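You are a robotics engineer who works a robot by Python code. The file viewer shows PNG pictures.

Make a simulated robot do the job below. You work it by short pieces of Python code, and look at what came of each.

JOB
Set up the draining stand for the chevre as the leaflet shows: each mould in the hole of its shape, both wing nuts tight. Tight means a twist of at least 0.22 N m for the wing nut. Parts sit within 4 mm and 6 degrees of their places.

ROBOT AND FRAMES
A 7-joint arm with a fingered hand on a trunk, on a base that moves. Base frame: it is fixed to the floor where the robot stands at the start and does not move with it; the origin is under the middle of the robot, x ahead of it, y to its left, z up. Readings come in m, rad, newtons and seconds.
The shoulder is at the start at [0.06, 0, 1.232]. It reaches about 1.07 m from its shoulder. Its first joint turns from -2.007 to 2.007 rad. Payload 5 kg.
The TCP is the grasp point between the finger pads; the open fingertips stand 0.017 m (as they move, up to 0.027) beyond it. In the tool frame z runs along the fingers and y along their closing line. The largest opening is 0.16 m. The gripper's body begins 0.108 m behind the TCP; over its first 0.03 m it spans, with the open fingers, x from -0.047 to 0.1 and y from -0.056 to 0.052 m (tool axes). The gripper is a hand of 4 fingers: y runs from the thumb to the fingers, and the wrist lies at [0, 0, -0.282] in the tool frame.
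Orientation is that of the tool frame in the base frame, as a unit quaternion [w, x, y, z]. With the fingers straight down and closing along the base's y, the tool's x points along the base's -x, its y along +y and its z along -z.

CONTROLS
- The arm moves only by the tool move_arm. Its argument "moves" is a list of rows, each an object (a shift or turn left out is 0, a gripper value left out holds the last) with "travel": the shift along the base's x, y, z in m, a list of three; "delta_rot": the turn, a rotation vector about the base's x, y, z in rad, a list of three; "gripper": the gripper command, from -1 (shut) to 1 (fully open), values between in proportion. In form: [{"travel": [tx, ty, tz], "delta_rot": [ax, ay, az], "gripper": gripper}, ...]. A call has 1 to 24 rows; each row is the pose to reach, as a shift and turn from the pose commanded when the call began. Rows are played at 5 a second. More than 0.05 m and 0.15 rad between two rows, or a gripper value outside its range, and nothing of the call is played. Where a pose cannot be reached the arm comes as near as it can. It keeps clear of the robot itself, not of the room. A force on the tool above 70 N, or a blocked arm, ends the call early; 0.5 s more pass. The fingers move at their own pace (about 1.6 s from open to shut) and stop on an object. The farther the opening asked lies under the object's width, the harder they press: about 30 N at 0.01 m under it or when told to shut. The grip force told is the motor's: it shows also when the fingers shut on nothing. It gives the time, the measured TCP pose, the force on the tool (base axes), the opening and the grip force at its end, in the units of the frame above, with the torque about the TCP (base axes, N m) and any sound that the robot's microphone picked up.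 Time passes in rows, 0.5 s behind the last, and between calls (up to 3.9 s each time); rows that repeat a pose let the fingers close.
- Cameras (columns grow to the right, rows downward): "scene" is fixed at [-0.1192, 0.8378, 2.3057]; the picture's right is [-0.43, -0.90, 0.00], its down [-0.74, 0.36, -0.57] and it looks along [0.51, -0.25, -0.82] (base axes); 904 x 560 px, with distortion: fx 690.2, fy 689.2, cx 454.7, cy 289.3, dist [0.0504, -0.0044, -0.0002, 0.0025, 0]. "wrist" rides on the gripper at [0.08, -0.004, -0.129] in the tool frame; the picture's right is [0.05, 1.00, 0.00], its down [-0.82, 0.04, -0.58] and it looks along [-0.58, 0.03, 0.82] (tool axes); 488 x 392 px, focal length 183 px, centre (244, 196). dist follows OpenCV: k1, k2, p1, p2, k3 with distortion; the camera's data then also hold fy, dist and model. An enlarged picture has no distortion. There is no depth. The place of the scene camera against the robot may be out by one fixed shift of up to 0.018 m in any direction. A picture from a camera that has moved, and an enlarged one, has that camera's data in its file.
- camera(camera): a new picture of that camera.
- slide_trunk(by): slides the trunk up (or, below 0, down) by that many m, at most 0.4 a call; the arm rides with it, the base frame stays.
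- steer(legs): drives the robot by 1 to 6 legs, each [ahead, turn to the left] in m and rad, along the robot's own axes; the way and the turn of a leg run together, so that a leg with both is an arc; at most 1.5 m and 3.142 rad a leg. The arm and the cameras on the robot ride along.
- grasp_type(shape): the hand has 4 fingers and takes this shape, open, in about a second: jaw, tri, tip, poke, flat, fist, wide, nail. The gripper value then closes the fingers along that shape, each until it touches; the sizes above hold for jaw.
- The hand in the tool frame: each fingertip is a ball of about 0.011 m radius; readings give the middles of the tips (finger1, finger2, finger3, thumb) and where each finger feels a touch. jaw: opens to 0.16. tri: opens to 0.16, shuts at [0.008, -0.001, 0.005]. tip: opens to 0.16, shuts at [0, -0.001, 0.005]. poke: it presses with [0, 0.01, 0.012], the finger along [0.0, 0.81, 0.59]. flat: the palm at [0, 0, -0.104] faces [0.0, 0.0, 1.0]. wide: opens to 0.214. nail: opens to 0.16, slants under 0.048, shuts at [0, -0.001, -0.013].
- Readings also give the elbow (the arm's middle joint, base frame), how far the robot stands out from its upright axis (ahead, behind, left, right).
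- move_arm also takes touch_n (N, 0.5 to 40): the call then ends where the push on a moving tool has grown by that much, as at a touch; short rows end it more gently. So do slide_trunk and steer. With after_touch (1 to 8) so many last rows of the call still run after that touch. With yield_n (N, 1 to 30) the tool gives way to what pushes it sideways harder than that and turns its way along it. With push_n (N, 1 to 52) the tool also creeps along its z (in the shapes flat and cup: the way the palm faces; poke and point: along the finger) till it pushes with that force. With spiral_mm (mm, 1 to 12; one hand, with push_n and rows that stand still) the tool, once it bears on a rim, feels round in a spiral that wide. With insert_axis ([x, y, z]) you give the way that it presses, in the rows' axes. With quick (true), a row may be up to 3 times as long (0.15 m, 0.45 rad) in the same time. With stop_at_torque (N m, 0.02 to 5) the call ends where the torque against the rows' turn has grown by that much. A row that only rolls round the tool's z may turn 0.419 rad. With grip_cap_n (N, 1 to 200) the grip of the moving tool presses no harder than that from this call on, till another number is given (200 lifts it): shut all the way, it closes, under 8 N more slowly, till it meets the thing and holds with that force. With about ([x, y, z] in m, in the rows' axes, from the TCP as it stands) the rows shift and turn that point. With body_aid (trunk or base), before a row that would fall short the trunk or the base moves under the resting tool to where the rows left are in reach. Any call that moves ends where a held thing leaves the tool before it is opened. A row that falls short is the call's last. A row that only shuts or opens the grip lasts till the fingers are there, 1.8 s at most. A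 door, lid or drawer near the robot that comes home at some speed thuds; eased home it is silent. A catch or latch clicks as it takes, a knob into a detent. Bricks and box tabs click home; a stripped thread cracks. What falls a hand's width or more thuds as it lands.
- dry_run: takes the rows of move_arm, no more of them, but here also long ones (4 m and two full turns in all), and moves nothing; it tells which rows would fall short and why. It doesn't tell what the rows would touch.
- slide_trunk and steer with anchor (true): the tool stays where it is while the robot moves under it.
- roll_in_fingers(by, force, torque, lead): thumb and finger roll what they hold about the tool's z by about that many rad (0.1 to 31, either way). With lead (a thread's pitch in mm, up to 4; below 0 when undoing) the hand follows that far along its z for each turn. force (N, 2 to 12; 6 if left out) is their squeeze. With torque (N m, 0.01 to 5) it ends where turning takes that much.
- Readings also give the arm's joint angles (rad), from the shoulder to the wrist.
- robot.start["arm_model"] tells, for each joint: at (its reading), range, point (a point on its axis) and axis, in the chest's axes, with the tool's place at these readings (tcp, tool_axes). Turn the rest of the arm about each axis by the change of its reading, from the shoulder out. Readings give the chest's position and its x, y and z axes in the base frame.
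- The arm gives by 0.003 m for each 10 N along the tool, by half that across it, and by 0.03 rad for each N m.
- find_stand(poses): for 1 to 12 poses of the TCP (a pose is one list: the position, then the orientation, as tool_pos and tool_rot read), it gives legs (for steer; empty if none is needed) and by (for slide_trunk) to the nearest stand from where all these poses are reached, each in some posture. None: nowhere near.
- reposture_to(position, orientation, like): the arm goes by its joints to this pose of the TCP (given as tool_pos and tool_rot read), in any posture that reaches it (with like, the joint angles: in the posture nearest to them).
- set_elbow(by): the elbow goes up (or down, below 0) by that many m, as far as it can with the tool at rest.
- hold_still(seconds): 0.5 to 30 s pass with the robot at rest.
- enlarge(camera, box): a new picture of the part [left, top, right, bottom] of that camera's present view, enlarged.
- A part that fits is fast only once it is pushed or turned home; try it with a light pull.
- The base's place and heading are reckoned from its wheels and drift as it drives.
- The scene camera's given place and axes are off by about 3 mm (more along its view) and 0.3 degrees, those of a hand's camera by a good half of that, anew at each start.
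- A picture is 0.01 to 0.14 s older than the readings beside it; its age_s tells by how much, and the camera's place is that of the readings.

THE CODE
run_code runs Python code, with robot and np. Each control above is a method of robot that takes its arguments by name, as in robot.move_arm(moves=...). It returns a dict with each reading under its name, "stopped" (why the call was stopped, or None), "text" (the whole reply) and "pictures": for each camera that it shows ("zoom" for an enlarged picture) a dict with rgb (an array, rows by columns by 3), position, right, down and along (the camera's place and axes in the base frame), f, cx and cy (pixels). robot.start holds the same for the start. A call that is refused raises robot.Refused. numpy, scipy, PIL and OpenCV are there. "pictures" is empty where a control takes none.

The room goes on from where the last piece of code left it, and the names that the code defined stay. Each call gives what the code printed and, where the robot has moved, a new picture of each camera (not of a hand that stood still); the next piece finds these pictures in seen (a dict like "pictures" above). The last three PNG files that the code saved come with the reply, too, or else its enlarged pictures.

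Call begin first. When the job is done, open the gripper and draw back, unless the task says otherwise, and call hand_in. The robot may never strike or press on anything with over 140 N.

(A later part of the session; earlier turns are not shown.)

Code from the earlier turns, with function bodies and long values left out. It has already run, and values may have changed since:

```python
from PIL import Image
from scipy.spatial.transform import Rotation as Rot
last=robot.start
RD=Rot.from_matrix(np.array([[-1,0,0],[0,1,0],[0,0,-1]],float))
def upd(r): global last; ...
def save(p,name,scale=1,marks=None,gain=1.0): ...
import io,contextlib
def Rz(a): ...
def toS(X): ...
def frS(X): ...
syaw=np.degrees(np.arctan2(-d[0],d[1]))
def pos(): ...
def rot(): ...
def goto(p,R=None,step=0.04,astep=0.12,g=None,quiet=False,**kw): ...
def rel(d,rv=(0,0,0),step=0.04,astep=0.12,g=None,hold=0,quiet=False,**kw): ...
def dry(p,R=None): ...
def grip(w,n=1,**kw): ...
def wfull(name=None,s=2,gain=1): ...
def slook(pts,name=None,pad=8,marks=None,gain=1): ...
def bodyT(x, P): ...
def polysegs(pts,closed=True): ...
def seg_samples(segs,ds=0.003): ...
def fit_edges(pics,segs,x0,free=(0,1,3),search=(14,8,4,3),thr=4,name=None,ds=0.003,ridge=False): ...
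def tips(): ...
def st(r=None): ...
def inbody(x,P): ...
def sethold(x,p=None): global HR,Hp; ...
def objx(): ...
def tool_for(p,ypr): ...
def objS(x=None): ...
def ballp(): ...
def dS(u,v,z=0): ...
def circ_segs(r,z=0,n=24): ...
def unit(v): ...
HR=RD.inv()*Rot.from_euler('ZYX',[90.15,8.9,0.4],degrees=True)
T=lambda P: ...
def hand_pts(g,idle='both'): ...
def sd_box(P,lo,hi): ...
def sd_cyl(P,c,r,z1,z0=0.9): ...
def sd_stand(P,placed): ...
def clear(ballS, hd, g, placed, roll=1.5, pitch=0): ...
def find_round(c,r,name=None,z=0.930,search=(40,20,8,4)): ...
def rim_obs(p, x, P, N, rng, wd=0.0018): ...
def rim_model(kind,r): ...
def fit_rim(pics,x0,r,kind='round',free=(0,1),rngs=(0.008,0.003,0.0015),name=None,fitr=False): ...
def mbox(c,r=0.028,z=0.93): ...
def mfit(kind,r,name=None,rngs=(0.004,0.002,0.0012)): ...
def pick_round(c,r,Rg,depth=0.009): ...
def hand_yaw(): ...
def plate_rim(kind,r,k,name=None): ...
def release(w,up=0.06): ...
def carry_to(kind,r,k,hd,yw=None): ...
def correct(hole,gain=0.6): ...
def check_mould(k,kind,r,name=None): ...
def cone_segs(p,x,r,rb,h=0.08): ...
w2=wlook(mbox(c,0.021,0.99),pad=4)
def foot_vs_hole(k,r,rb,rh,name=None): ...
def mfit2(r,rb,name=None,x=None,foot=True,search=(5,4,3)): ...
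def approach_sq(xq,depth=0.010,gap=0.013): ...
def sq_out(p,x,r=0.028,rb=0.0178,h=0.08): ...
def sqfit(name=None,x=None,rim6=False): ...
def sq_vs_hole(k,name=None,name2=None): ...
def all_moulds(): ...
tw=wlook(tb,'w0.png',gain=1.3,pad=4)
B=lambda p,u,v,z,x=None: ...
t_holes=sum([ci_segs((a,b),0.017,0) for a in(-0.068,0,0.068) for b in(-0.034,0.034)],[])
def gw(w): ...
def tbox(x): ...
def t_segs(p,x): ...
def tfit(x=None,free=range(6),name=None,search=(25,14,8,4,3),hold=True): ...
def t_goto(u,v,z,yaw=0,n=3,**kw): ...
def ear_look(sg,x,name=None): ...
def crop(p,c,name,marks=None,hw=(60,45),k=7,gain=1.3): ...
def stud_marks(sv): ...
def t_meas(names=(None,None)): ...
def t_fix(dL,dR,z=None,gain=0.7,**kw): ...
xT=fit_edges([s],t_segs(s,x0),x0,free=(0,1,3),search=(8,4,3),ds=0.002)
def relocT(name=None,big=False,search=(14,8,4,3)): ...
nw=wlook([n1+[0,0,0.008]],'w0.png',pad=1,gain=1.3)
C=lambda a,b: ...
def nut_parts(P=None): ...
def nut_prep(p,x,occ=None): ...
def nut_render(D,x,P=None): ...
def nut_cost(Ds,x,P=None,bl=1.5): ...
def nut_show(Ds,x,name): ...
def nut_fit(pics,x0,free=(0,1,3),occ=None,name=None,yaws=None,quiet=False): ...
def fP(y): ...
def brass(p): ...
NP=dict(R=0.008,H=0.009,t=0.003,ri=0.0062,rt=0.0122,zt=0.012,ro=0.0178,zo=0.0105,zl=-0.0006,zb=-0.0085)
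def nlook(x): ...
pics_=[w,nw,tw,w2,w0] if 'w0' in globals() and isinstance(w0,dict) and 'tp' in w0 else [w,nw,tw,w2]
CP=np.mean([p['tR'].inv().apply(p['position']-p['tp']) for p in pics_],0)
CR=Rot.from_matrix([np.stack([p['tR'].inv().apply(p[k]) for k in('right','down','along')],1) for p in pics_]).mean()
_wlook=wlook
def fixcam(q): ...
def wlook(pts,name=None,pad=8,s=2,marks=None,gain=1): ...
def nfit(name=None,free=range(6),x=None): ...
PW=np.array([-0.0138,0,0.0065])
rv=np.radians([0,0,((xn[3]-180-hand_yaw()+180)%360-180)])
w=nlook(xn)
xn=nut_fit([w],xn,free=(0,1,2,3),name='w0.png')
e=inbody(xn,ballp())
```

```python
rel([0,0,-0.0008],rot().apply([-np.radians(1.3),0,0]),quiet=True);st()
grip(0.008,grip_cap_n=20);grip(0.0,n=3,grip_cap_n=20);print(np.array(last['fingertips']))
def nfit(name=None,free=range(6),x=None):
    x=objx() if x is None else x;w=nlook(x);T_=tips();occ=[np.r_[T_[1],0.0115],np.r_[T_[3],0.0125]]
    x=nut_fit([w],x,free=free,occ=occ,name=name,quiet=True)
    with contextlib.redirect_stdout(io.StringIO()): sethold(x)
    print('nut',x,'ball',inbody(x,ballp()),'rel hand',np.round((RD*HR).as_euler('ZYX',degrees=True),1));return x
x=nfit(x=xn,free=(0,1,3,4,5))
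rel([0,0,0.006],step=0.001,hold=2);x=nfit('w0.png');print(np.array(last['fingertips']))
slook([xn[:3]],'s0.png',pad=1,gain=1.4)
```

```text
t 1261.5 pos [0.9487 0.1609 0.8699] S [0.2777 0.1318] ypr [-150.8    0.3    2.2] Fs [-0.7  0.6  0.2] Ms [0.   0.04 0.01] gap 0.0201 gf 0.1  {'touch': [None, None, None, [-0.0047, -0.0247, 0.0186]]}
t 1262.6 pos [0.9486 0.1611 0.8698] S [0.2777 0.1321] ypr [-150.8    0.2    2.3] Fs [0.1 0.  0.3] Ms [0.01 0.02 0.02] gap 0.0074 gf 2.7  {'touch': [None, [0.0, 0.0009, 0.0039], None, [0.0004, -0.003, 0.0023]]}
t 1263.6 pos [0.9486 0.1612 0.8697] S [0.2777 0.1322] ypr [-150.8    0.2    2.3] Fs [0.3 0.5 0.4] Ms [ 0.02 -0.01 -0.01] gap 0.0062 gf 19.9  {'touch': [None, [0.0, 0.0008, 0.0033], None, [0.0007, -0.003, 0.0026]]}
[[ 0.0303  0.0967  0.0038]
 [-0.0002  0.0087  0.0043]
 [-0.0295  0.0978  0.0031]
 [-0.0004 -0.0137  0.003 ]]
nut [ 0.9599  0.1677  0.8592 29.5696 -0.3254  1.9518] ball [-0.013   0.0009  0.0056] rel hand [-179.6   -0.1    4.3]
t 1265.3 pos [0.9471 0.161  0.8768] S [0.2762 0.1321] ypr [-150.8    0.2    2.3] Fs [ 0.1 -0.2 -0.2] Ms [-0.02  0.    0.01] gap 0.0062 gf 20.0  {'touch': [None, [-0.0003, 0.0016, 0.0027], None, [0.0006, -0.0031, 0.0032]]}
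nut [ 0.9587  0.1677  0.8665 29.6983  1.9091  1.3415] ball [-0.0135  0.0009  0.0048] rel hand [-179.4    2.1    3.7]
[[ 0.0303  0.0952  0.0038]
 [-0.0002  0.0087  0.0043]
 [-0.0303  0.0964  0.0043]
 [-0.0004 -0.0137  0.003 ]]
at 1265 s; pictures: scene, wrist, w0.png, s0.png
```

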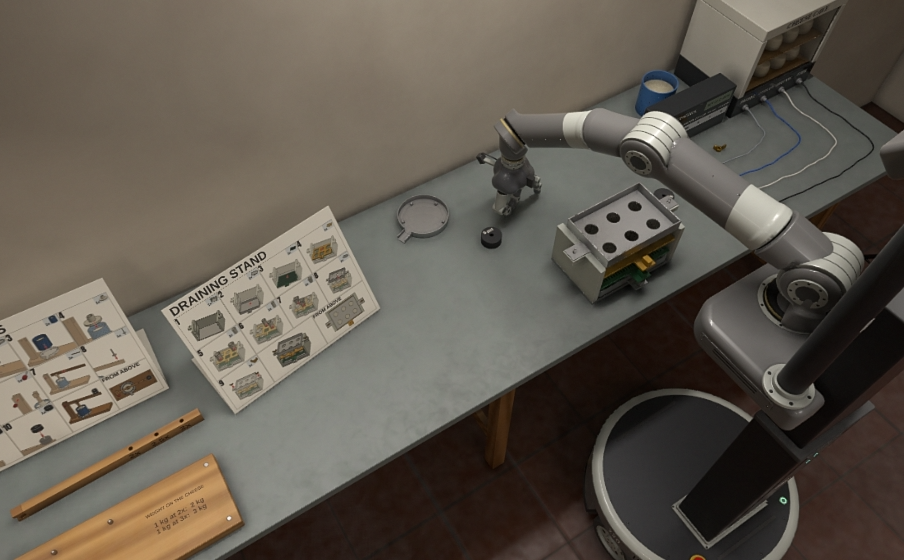

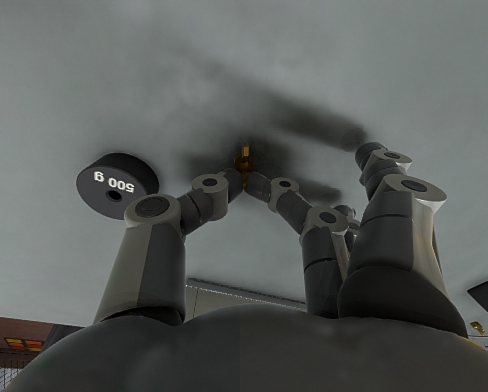

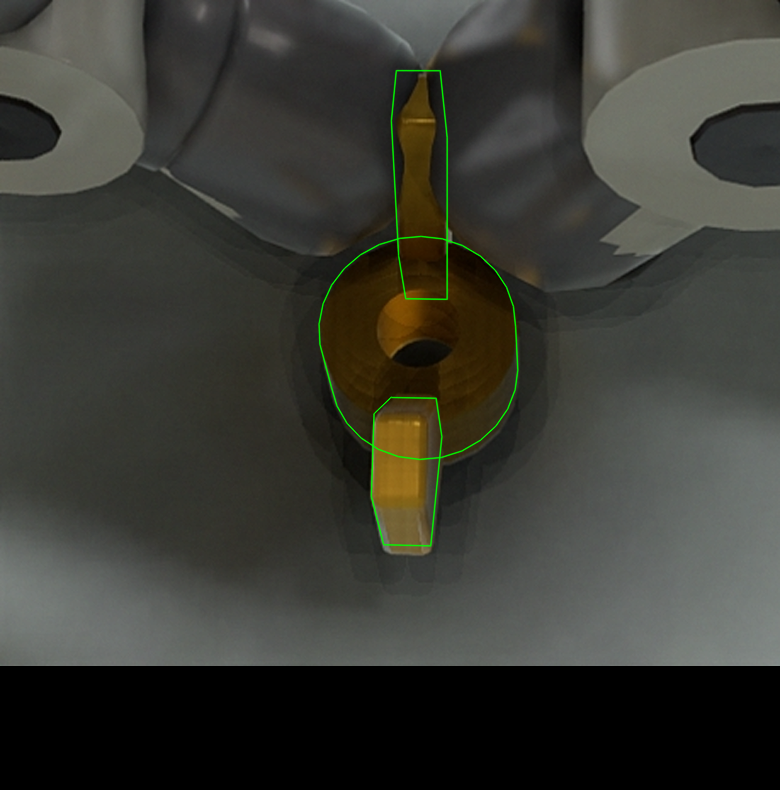

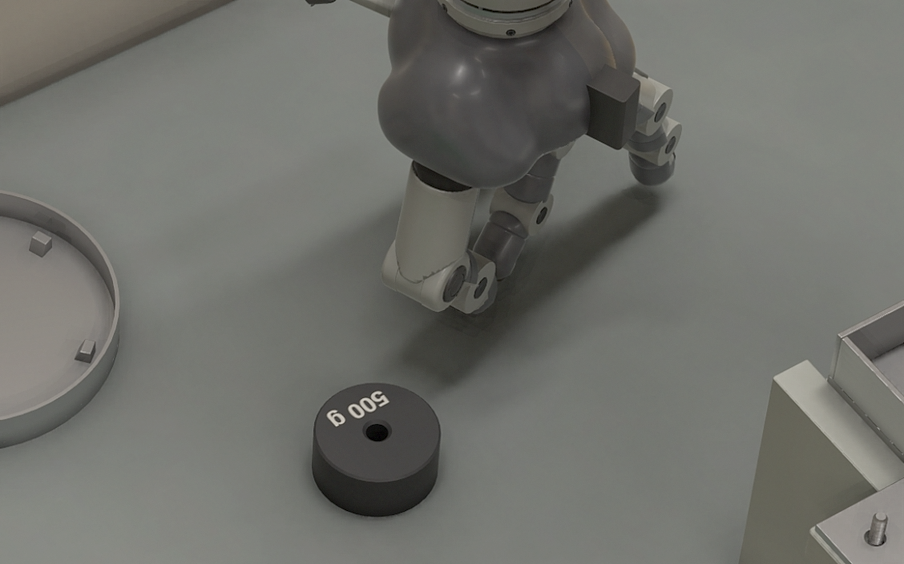

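```python
w_up,x_up=w,xn.copy()
EP=dict(rh=0.0033,rb=0.0033,H=0.009,R=0.008,t=0.0019,rt=0.0122,zt=0.012,ro=0.018,zl=-0.001)
def arc(r,z,a0,a1,n=14): return polysegs([[r*np.cos(t),r*np.sin(t),z] for t in np.linspace(a0,a1,n)],closed=False)
def nut_segs(E=None,groups=False):
    E=E or EP;G={'rh':arc(E['rh'],0,-np.pi,np.pi,25),'rb':arc(E['rb'],-E['H'],np.pi-0.7,np.pi+0.7,7),
      'R':arc(E['R'],0,1.2,2.0,6)+arc(E['R'],0,-2.0,-1.2,6),'H':arc(E['R'],-E['H'],0.45,1.2,6)+arc(E['R'],-E['H'],-1.2,-0.45,6),
      'ro':[([E['ro'],-0.001,E['zl']],[E['ro'],0.001,E['zl']])],'rt':[([E['rt'],-0.001,E['zt']],[E['rt'],0.001,E['zt']])],
      't':[([0.013,s*E['t'],0.0115],[0.0172,s*E['t'],0.0105]) for s in(-1,1)]}
    return G if groups else sum(G.values(),[])
def nshow(w,x,name,segs=None):
    return crop(w,x[:3],name,bodyT(x,seg_samples(segs or nut_segs(),0.0005)[0]),hw=(200,260),k=2,gain=2.2)
a=nshow(w_up,x_up,None);wh=nlook(objx());b=nshow(wh,objx(),None);Image.fromarray(np.hstack([a,b])).save('a.png')
```

```text
at 1265 s; pictures: a.png
```

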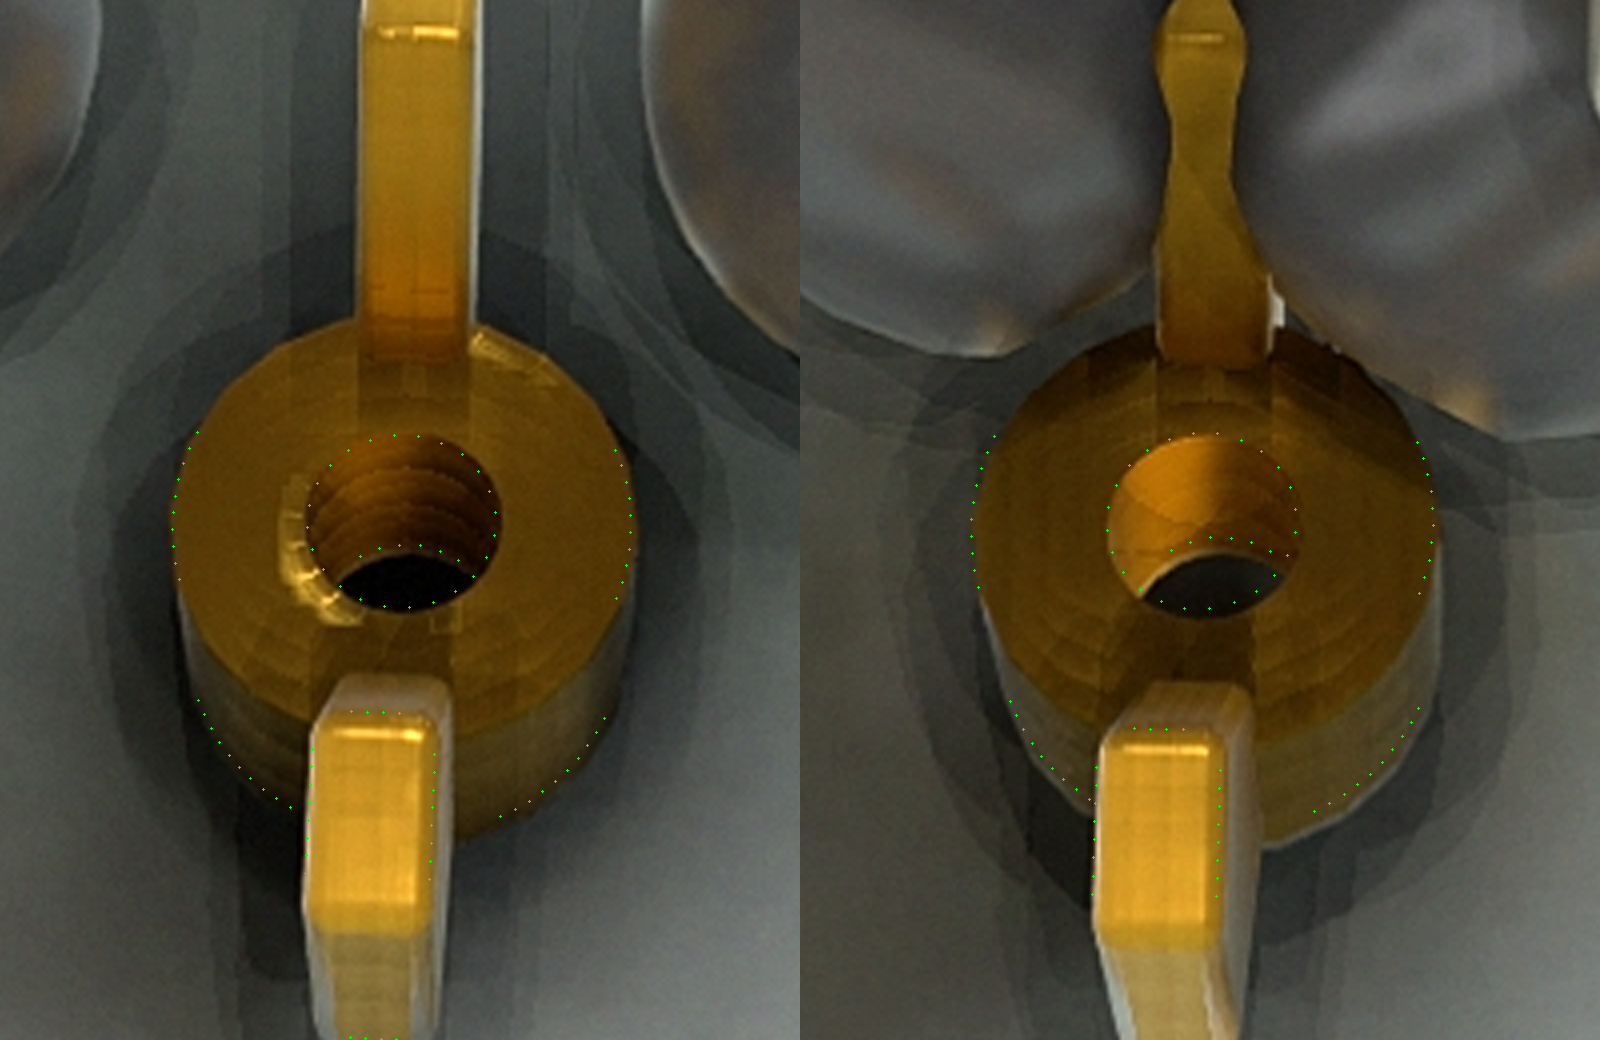

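```python
goto(np.r_[pos()[:2],0.95],step=0.01,quiet=True);nfit()
goto([0.90,0.20,1.09],step=0.02,quiet=True)
def spin(da,step=0.12):
    n=int(np.ceil(abs(np.radians(da))/step))
    for a in np.array_split(np.full(n,np.radians(da)/n),int(np.ceil(n/22))): r=rel([0,0,0],[0,0,a.sum()],astep=step,quiet=True)
    return r
goto([0.76,0.22,1.10],step=0.02,quiet=True)
spin(150.8+45);st();nfit();print(last['joint angles'])
SL=frS([-0.005,0.147,1.008])
p,R=tool_for(SL+dS(0.0,0.0,0.075),[syaw+270+8,0,0]);print(dry(p,R)['text'][:150])
goto(p,R,step=0.02);x=nfit('w0.png');print(last['joint angles'])
wfull('w1.png')
```

```text
nut [ 0.9556  0.1666  0.9336 28.5048  2.2427  0.346 ] ball [-0.0118  0.0008  0.0099] rel hand [179.5   2.5   2.7]
t 1278.3 pos [0.76   0.2217 1.0989] S [0.0969 0.213 ] ypr [45.   0.1  2.5] Fs [-0.  -0.3 -0.8] Ms [ 0.02 -0.04 -0.05] gap 0.0062 gf 20.2  {'touch': [None, [0.0, 0.0007, 0.0027], None, [-0.0006, -0.0025, 0.0034]]}
nut [   0.7519    0.2137    1.0835 -135.6717    2.4069   -0.255 ] ball [-0.0118  0.0007  0.0099] rel hand [179.4   2.5   2.3]
[-0.124, 0.574, 0.473, 1.583, -0.583, 1.244, -1.929]
dry: every row is in reach
every row is in reach
fingertips at the last pose, as now bent (base frame): [[0.462, 0.097, 1.098], [0.537, 0.148, 1.095], [0.447, 0.155, 1.096], [0.
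t 1280.6 pos [0.6622 0.1585 1.0954] S [-0.0073  0.1609] ypr [104.7   2.8   2.3] Fs [ 0.4 -0.  -0.4] Ms [ 0.01  0.01 -0.05] gap 0.0062 gf 20.2  {'touch': [None, [0.0002, 0.0007, 0.003], None, [-0.0003, -0.0032, 0.0032]]}
nut [  0.6656   0.146    1.0831 -76.1597   0.6408  -0.1351] ball [-0.0129  0.0004  0.0071] rel hand [179.3   3.5   2.2]
[0.086, 0.374, 0.707, 1.955, -0.635, 1.15, -2.806]
at 1281 s; pictures: scene, wrist, w0.png, w1.png
```

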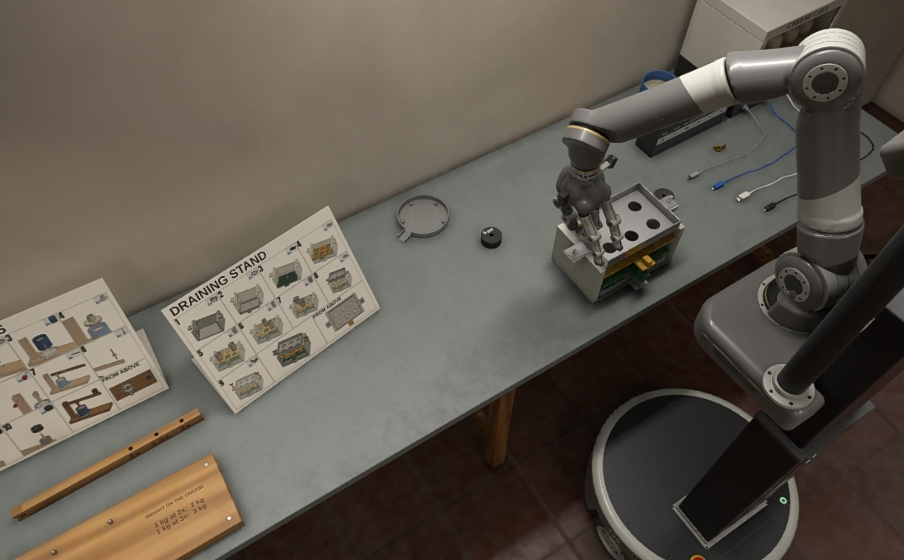

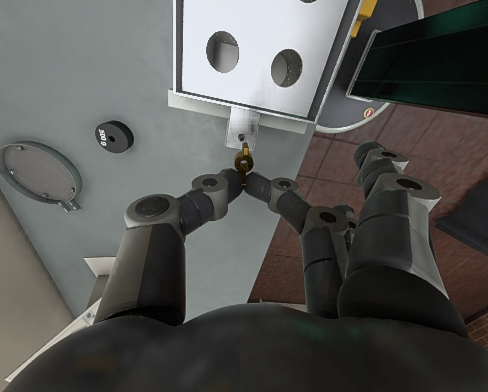

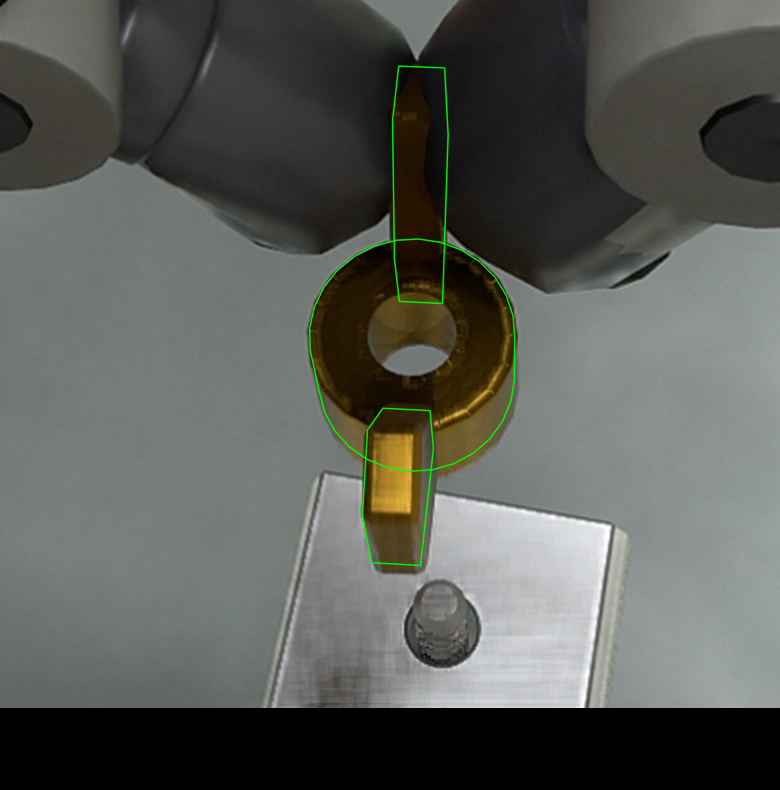

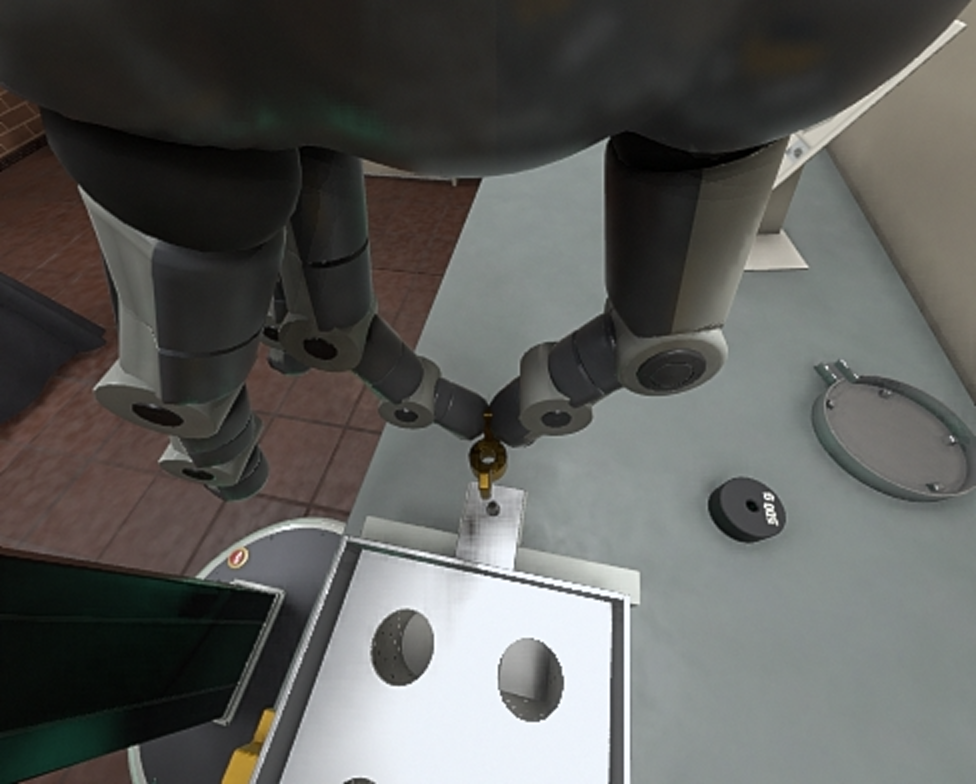

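```python
def nut_segs(E=None):
    E=E or EP
    return arc(E['rh'],0,-np.pi,np.pi,25)+arc(E['rb'],-E['H'],np.pi-0.7,np.pi+0.7,7)+arc(E['R'],0,1.3,2.4,8)+arc(E['R'],0,-2.4,-1.3,8)+arc(E['R'],-E['H'],0.45,1.2,6)+arc(E['R'],-E['H'],-1.2,-0.45,6)+\
      [([E['ro'],-0.0012,E['zl']],[E['ro'],0.0012,E['zl']]),([E['ro'],-0.0012,E['zo']],[E['ro'],0.0012,E['zo']]),([0.013,-E['t'],0.0115],[0.0172,-E['t'],0.0105]),([0.013,E['t'],0.0],[0.0172,E['t'],0.0])]
EP.update(H=0.0098,rh=0.0034,rb=0.0034,zo=0.0105,ro=0.018,zl=-0.0015,t=0.002)
xx=fit_edges([w_up],nut_segs(),x_up,free=(0,1,2,3),search=(8,5,3),ds=0.0004,thr=2);print(inbody(xx,w_up['tp']))
xx6=fit_edges([w_up],nut_segs(),xx,free=range(6),search=(5,3),ds=0.0004,thr=2);a=nshow(w_up,xx,None)
xh=fit_edges([wh],nut_segs(),np.r_[wh['tp']+wh['tR'].apply([0.0135,-0.001,0.0105]),29.7,1.9,1.3],free=range(6),search=(20,12,8,5,3),ds=0.0004,thr=2);print(inbody(xh,wh['tp']+wh['tR'].apply([0,-0.001,0.005])))
def nfit2(name=None,search=(16,10,6,3),free=range(6)):
    x=objx();w=nlook(x)
    with contextlib.redirect_stdout(io.StringIO()) as f:
        x=fit_edges([w],nut_segs(),x,free=(0,1),search=(30,16),ds=0.0004,thr=2)
        x=fit_edges([w],nut_segs(),x,free=free,search=search,ds=0.0004,thr=2);sethold(x)
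    print(f.getvalue().split('\n')[1].split(']')[-1],'S',objS(x),'ball',inbody(x,ballp()),'rel',np.round((RD*HR).as_euler('ZYX',degrees=True),1))
    if name: nshow(w,x,name)
    return x,w
sethold(xh,wh);x,w=nfit2();b=nshow(w,x,None);Image.fromarray(np.hstack([a,b])).save('a.png')
```

```text
fit [ 0.9583  0.1693  0.8612 29.2246  0.      0.    ] n 127 of 146 inl 121 med 0.37
[-0.0145 -0.0014  0.0104]
fit [ 0.9584  0.1693  0.8612 29.4144 -0.4862  0.2904] n 129 of 146 inl 125 med 0.33
fit [ 0.9591  0.1681  0.8673 29.7293  0.729   1.1421] n 139 of 146 inl 129 med 0.45
[-0.014   0.0007  0.0043]
hold [ 0.014  -0.0007  0.0095] [-179.43    0.93    3.45]
 n 146 of 146 inl 130 med 0.46 S [ -0.0049   0.1469   1.0858 -81.0351  -1.2605   0.9756] ball [-0.0138  0.0007  0.0048] rel [-179.4    1.5    3.3]
at 1281 s; pictures: a.png
```

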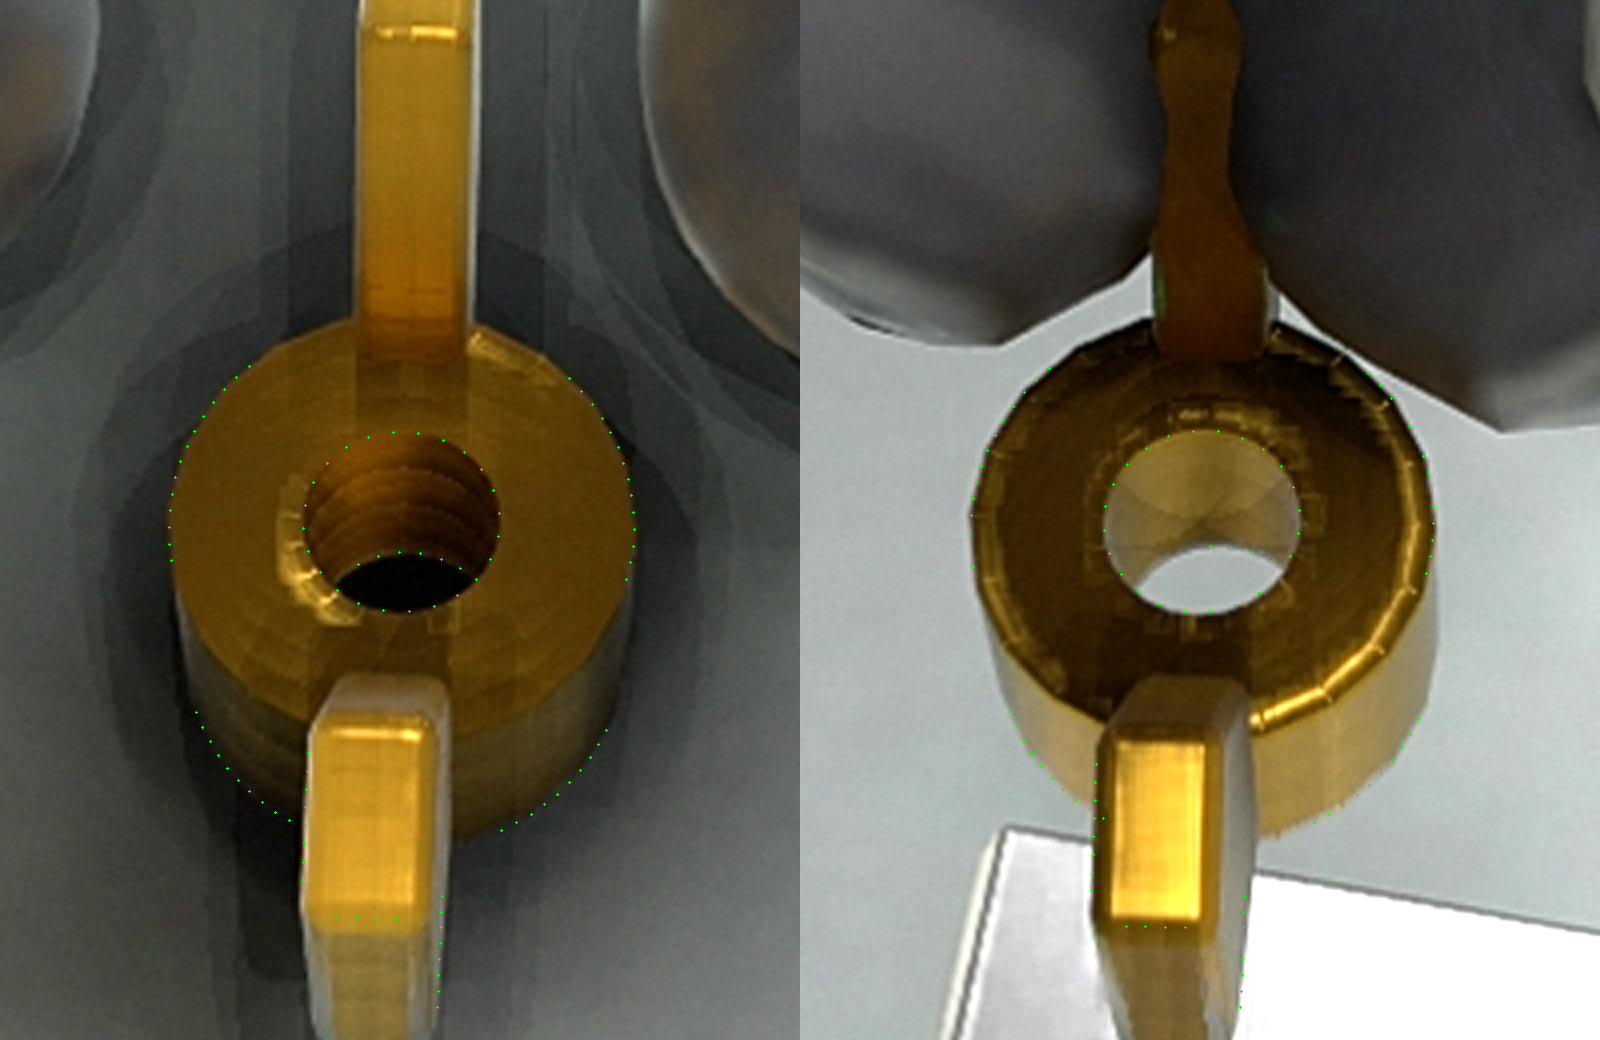

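```python
def ear_segs(sg):
    return [([sg*0.125,0.0175,0],[sg*0.160,0.0175,0]),([sg*0.125,-0.0175,0],[sg*0.160,-0.0175,0]),([sg*0.1623,-0.015,0],[sg*0.1623,0.015,0])]
yN=syaw+270+8
p,R=tool_for(SL+Rz(yN-90).apply([0.015,0,0])+[0,0,0.016],[yN,-0.4,0.2]);goto(p,R,step=0.006,touch_n=3)
x,w=nfit2()
w2=wlook(list(bodyT(xT,np.array([[-0.068-0.02,-0.055,0],[-0.068-0.02,0.055,0],[-0.165,0.02,0],[-0.165,-0.02,0.03]]))),pad=3)
segs=ear_segs(-1)+[s_ for s_ in t_segs(w2,xT) if s_[0][0]<-0.04]
xe=fit_edges([w2],segs,xT,free=(0,1,2,3),search=(14,8,4,3),ds=0.001,name='w1.png');S1=bodyT(xe,np.array([-0.147,0,0.0132]));print('stud by ear',toS(S1))
ws=wlook([S1],pad=1);crop(ws,S1,'w0.png',[S1+[r_*np.cos(t),r_*np.sin(t),z_] for t in np.linspace(0,6.28,24) for r_,z_ in((0.0019,0),(0.003,-0.0012))],hw=(200,160),k=2,gain=1.3)
```

```text
t 1283.5 pos [0.6501 0.153  1.0368] S [-0.0199  0.1566] ypr [104.    1.4   3.1] Fs [0.5 0.1 1.2] Ms [ 0.    0.03 -0.01] gap 0.0056 gf 20.3  {'touch': [None, [-0.0005, 0.0013, 0.0027], None, [-0.0003, -0.0036, 0.0033]]}
 n 145 of 146 inl 132 med 0.46 S [ -0.0175   0.1427   1.0271 -81.652    0.0406  -0.005 ] ball [-0.014   0.0004  0.0047] rel [-179.3    1.4    3.1]
fit [  0.6824  -0.0001   0.9952 -83.5762   0.       0.    ] n 129 of 196 inl 101 med 0.42
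stud by ear [-0.0049  0.1479  1.0084]
at 1283 s; pictures: scene, wrist, w1.png, w0.png
```

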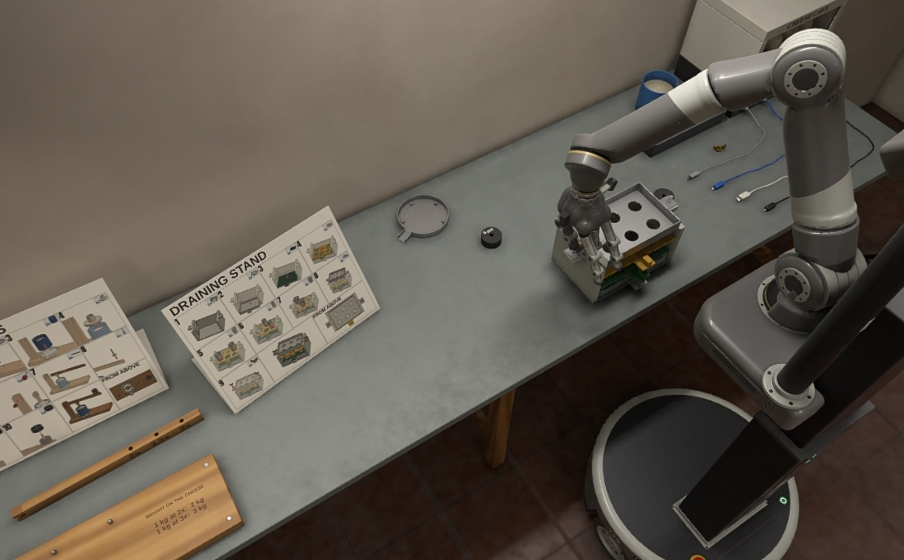

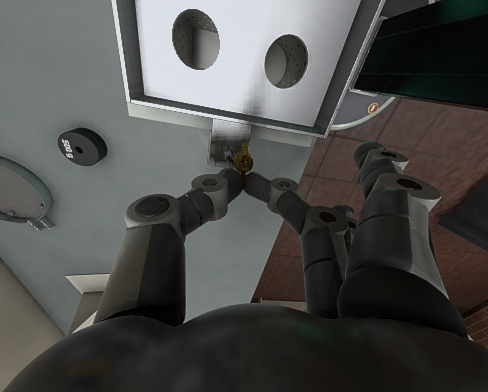

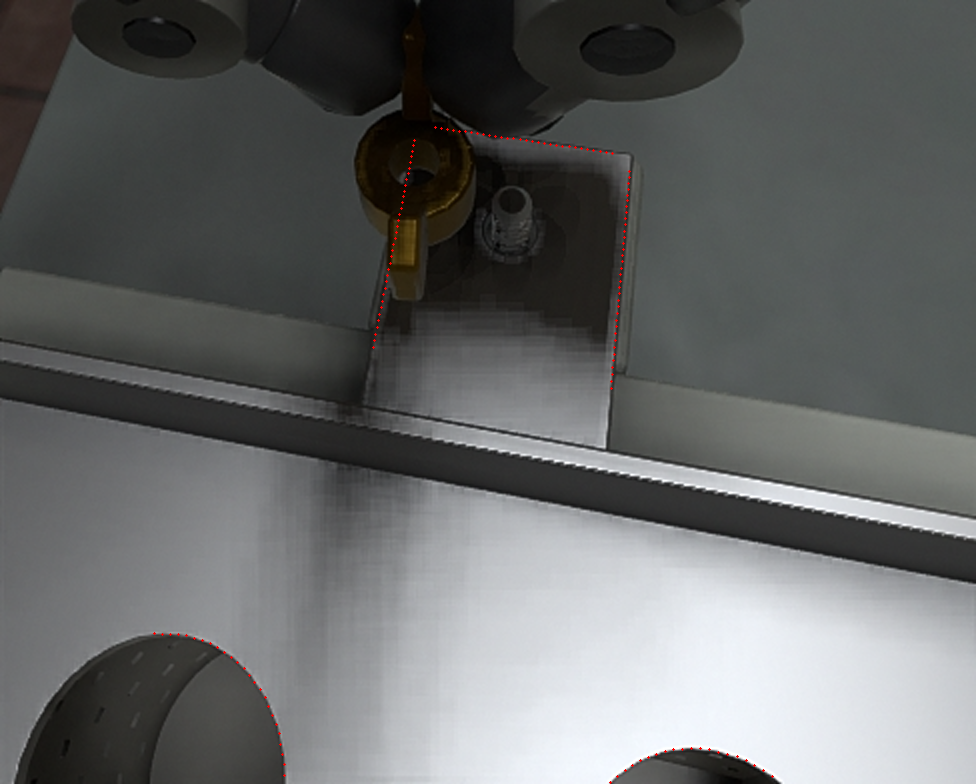

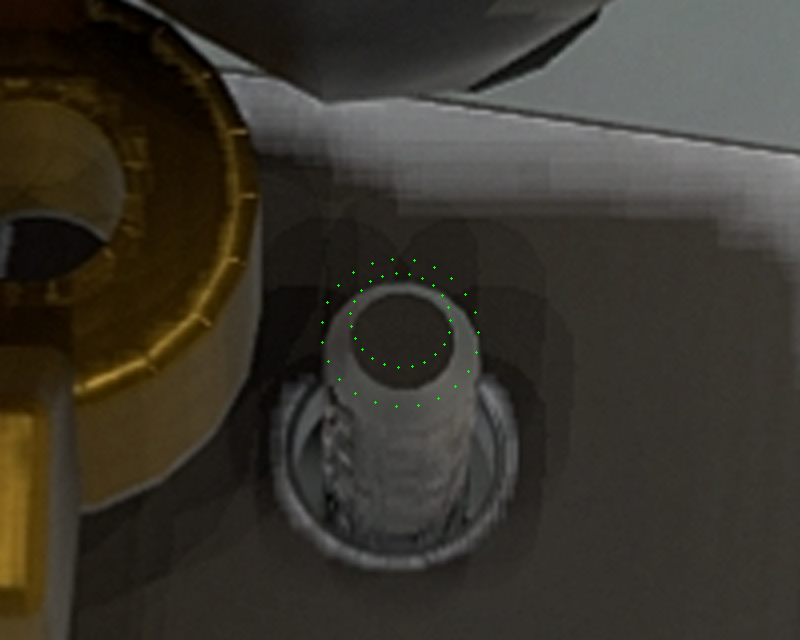

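```python
def stud_fit(S1,name=None):
    ws=wlook([S1],pad=1)
    with contextlib.redirect_stdout(io.StringIO()) as f: xs2=fit_edges([ws],circ_segs(0.002,n=20),np.r_[S1,0,0,0],free=(0,1),search=(16,10,5,3),ds=0.0003,thr=2)
    print('stud',toS(xs2[:3]),f.getvalue().split(']')[-1].strip())
    if name: crop(ws,S1,name,[xs2[:3]+[r_*np.cos(t),r_*np.sin(t),z_] for t in np.linspace(0,6.28,24) for r_,z_ in((0.002,0),(0.003,-0.0012))],hw=(200,160),k=2,gain=1.3)
    return xs2[:3]
S2=stud_fit(S1+dS(0,-0.0007),'w1.png')
nb=lambda x=None: bodyT(objx() if x is None else x,np.array([0,0,-0.0098]))
d=S2-nb();print(d)
rel([d[0],d[1],d[2]+0.004],step=0.003,quiet=True);st()
x,w=nfit2('w0.png')
w2=wlook(list(bodyT(xT,np.array([[-0.068-0.02,-0.055,0],[-0.068-0.02,0.055,0],[-0.165,0.02,0],[-0.165,-0.02,0.03]]))),pad=3)
xe2=fit_edges([w2],segs,xe,free=(0,1,2),search=(14,8,4,3),ds=0.001);S3=bodyT(xe2,inbody(xe,S2));print('nut bottom - stud',Rz(-syaw).apply(nb()-S3))
s=slook([SL],pad=1);crop(s,SL,'s0.png',hw=(110,80),k=4)
```

```text
stud [-0.0047  0.1471  1.0084] n 40 of 40 inl 40 med 0.38
[ 0.0122  0.0058 -0.0089]
t 1284.8 pos [0.6609 0.1599 1.0324] S [-0.0084  0.1624] ypr [104.1   1.2   3.1] Fs [ 0.7  0.  -0.5] Ms [0.   0.01 0.03] gap 0.0056 gf 19.7  {'touch': [None, [0.0003, 0.0005, 0.0028], None, [0.0002, -0.0024, 0.0027]]}
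 n 144 of 146 inl 126 med 0.41 S [ -0.006    0.1484   1.0228 -81.6077   0.0693  -0.1885] ball [-0.0141  0.0004  0.0046] rel [-179.4    1.3    2.9]
fit [  0.6821   0.001    0.9956 -83.5762   0.       0.    ] n 138 of 196 inl 81 med 1.06
nut bottom - stud [-0.0011  0.0001  0.0041]
at 1285 s; pictures: scene, wrist, w1.png, w0.png, s0.png
```

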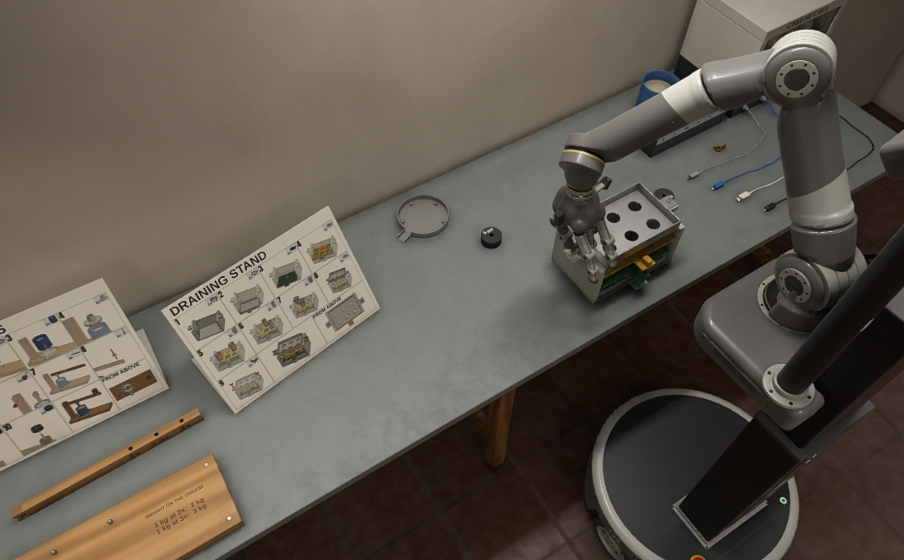

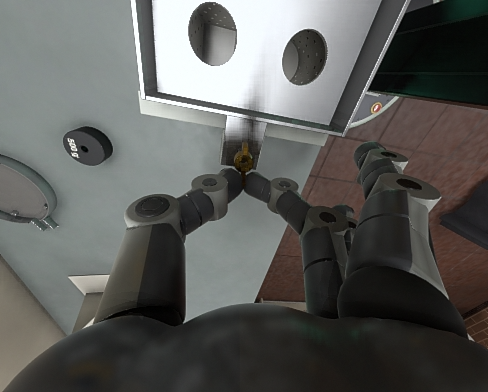

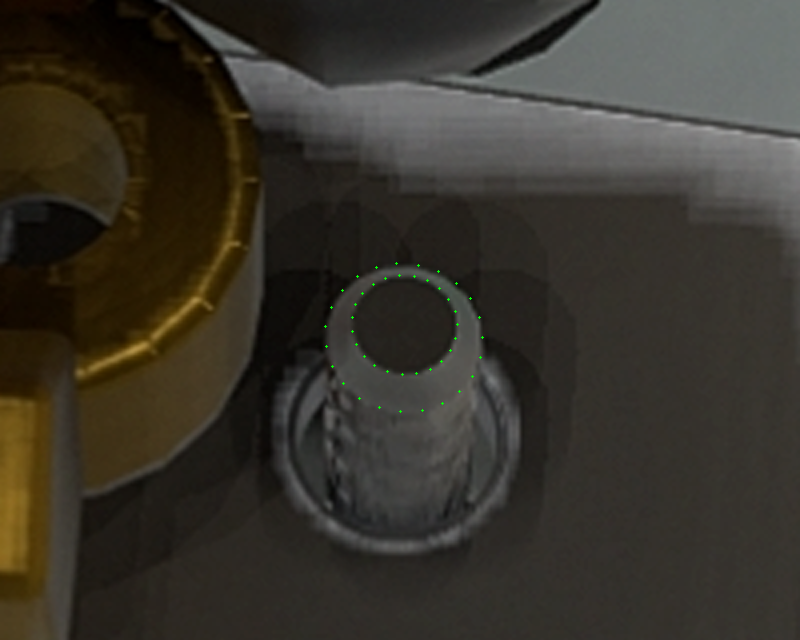

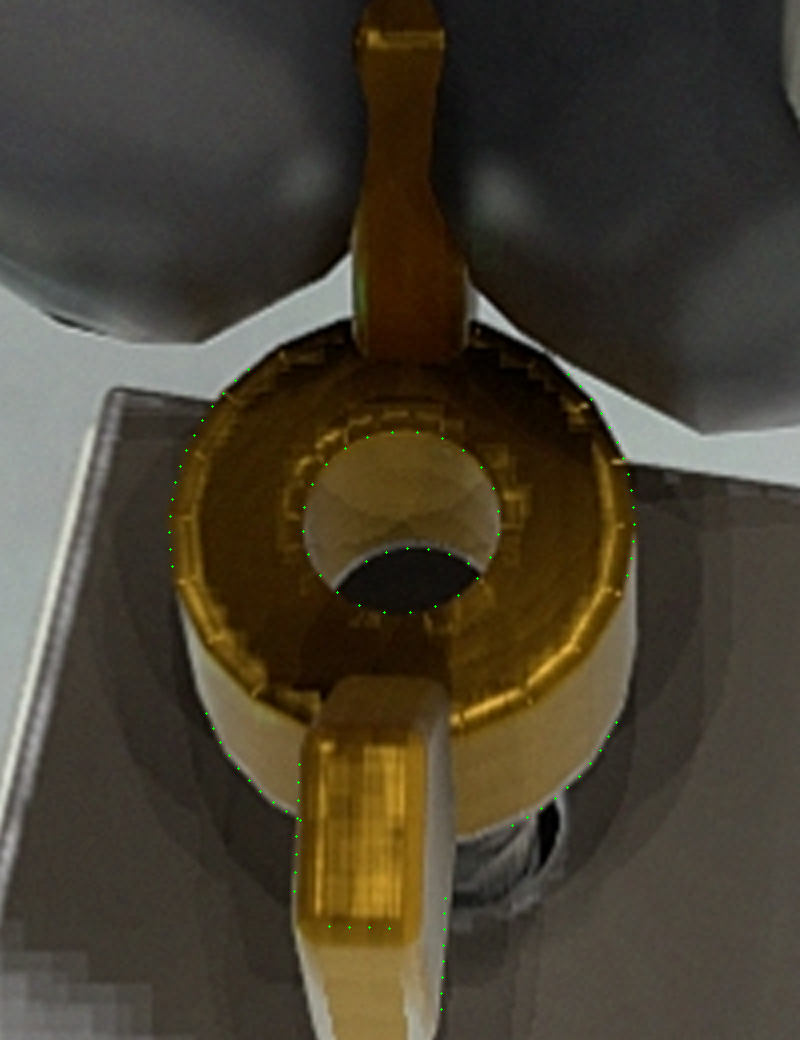

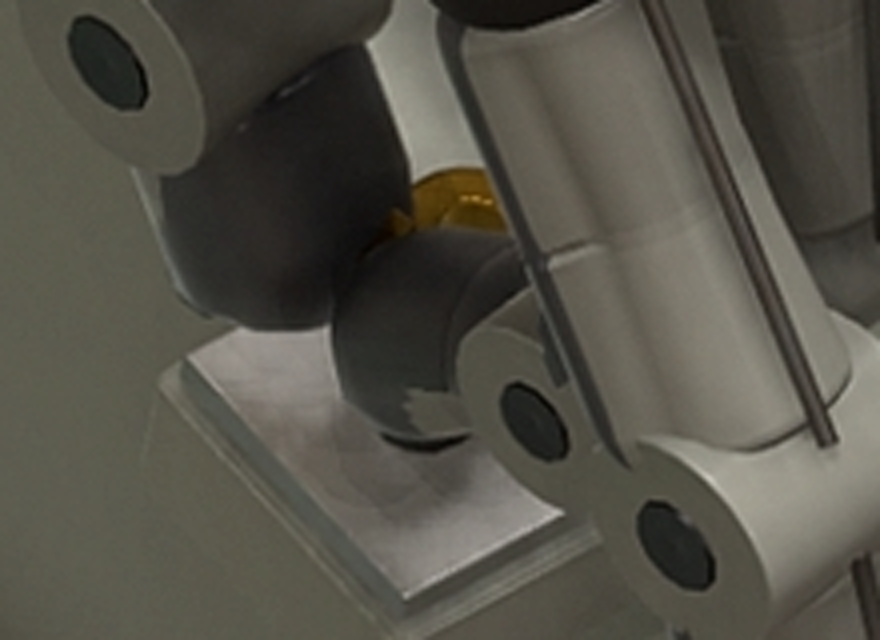

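```python
def tray_track(sg,x0,name=None):
    w2=wlook(list(bodyT(x0,np.array([[sg*0.045,-0.056,0],[sg*0.045,0.056,0],[sg*0.165,0.02,0],[sg*0.165,-0.02,0.03]]))),pad=3)
    segs=ear_segs(sg)+[s_ for s_ in t_holes if s_[0][0]*sg>0.04]
    with contextlib.redirect_stdout(io.StringIO()) as f: x=fit_edges([w2],segs,x0,free=(0,1,2,3),search=(10,6,4,3),ds=0.001,name=name)
    return x,f.getvalue().split(']')[-1].strip()
SB=inbody(xe,S2);print(SB)
def nut_vs_stud(sg,name=None):
    global xe
    x,w=nfit2(name);xe,q=tray_track(sg,xe);S=bodyT(xe,SB);e=nb()-S;print('nut bottom - stud',Rz(-syaw).apply(e),q);return e
e=nut_vs_stud(-1)
rel([-e[0],-e[1],0.0012-e[2]],step=0.001,quiet=True);e=nut_vs_stud(-1)
upd(robot.hold_still(seconds=0.5));st()
r=rel([-e[0]*0.7,-e[1]*0.7,-0.005],step=0.0004,touch_n=2.0)
upd(robot.hold_still(seconds=0.5));st()
e=nut_vs_stud(-1,'w0.png')
```

```text
[-0.1462  0.0002  0.0132]
 n 145 of 146 inl 133 med 0.51 S [ -0.006    0.1484   1.0227 -81.6231   0.0153  -0.1853] ball [-0.014   0.0004  0.0046] rel [-179.4    1.2    2.9]
nut bottom - stud [-0.001   0.0002  0.0049] n 283 of 292 inl 257 med 0.39
 n 135 of 146 inl 105 med 0.79 S [ -0.0044   0.1479   1.0181 -81.4143  -1.4166  -2.627 ] ball [-0.0141  0.0002  0.0047] rel [-179.1   -0.     0.3]
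nut bottom - stud [-0.0004 -0.001   0.0008] n 284 of 292 inl 258 med 0.41
t 1286.4 pos [0.6626 0.1597 1.0276] S [-0.0068  0.162 ] ypr [104.    1.4   3. ] Fs [ 0.1 -0.1 -0.1] Ms [-0.   -0.03  0.05] gap 0.0056 gf 19.8  {'touch': [None, [-0.0004, 0.0011, 0.0034], None, [0.0, -0.0022, 0.0025]]}
t 1289.2 pos [0.6614 0.1599 1.0245] S [-0.0079  0.1624] ypr [104.    1.4   3. ] Fs [ 0.6 -0.1 -0.3] Ms [-0.   -0.01  0.  ] gap 0.0056 gf 20.6  {'touch': [None, [0.0, 0.002, 0.0033], None, [0.0002, -0.0031, 0.0028]]}
t 1289.7 pos [0.6617 0.16   1.0244] S [-0.0076  0.1624] ypr [104.    1.4   3. ] Fs [ 0.1  0.1 -0.4] Ms [ 0.02 -0.    0.01] gap 0.0056 gf 19.8  {'touch': [None, [-0.0004, 0.0007, 0.002], None, [-0.0001, -0.0026, 0.003]]}
 n 123 of 146 inl 104 med 0.51 S [ -0.0052   0.1484   1.0148 -80.2799   0.0596  -0.8629] ball [-0.0141  0.0006  0.0045] rel [-177.9    1.4    2.1]
nut bottom - stud [-0.      0.0004 -0.0033] n 272 of 292 inl 245 med 0.4
at 1290 s; pictures: scene, wrist, w0.png
```

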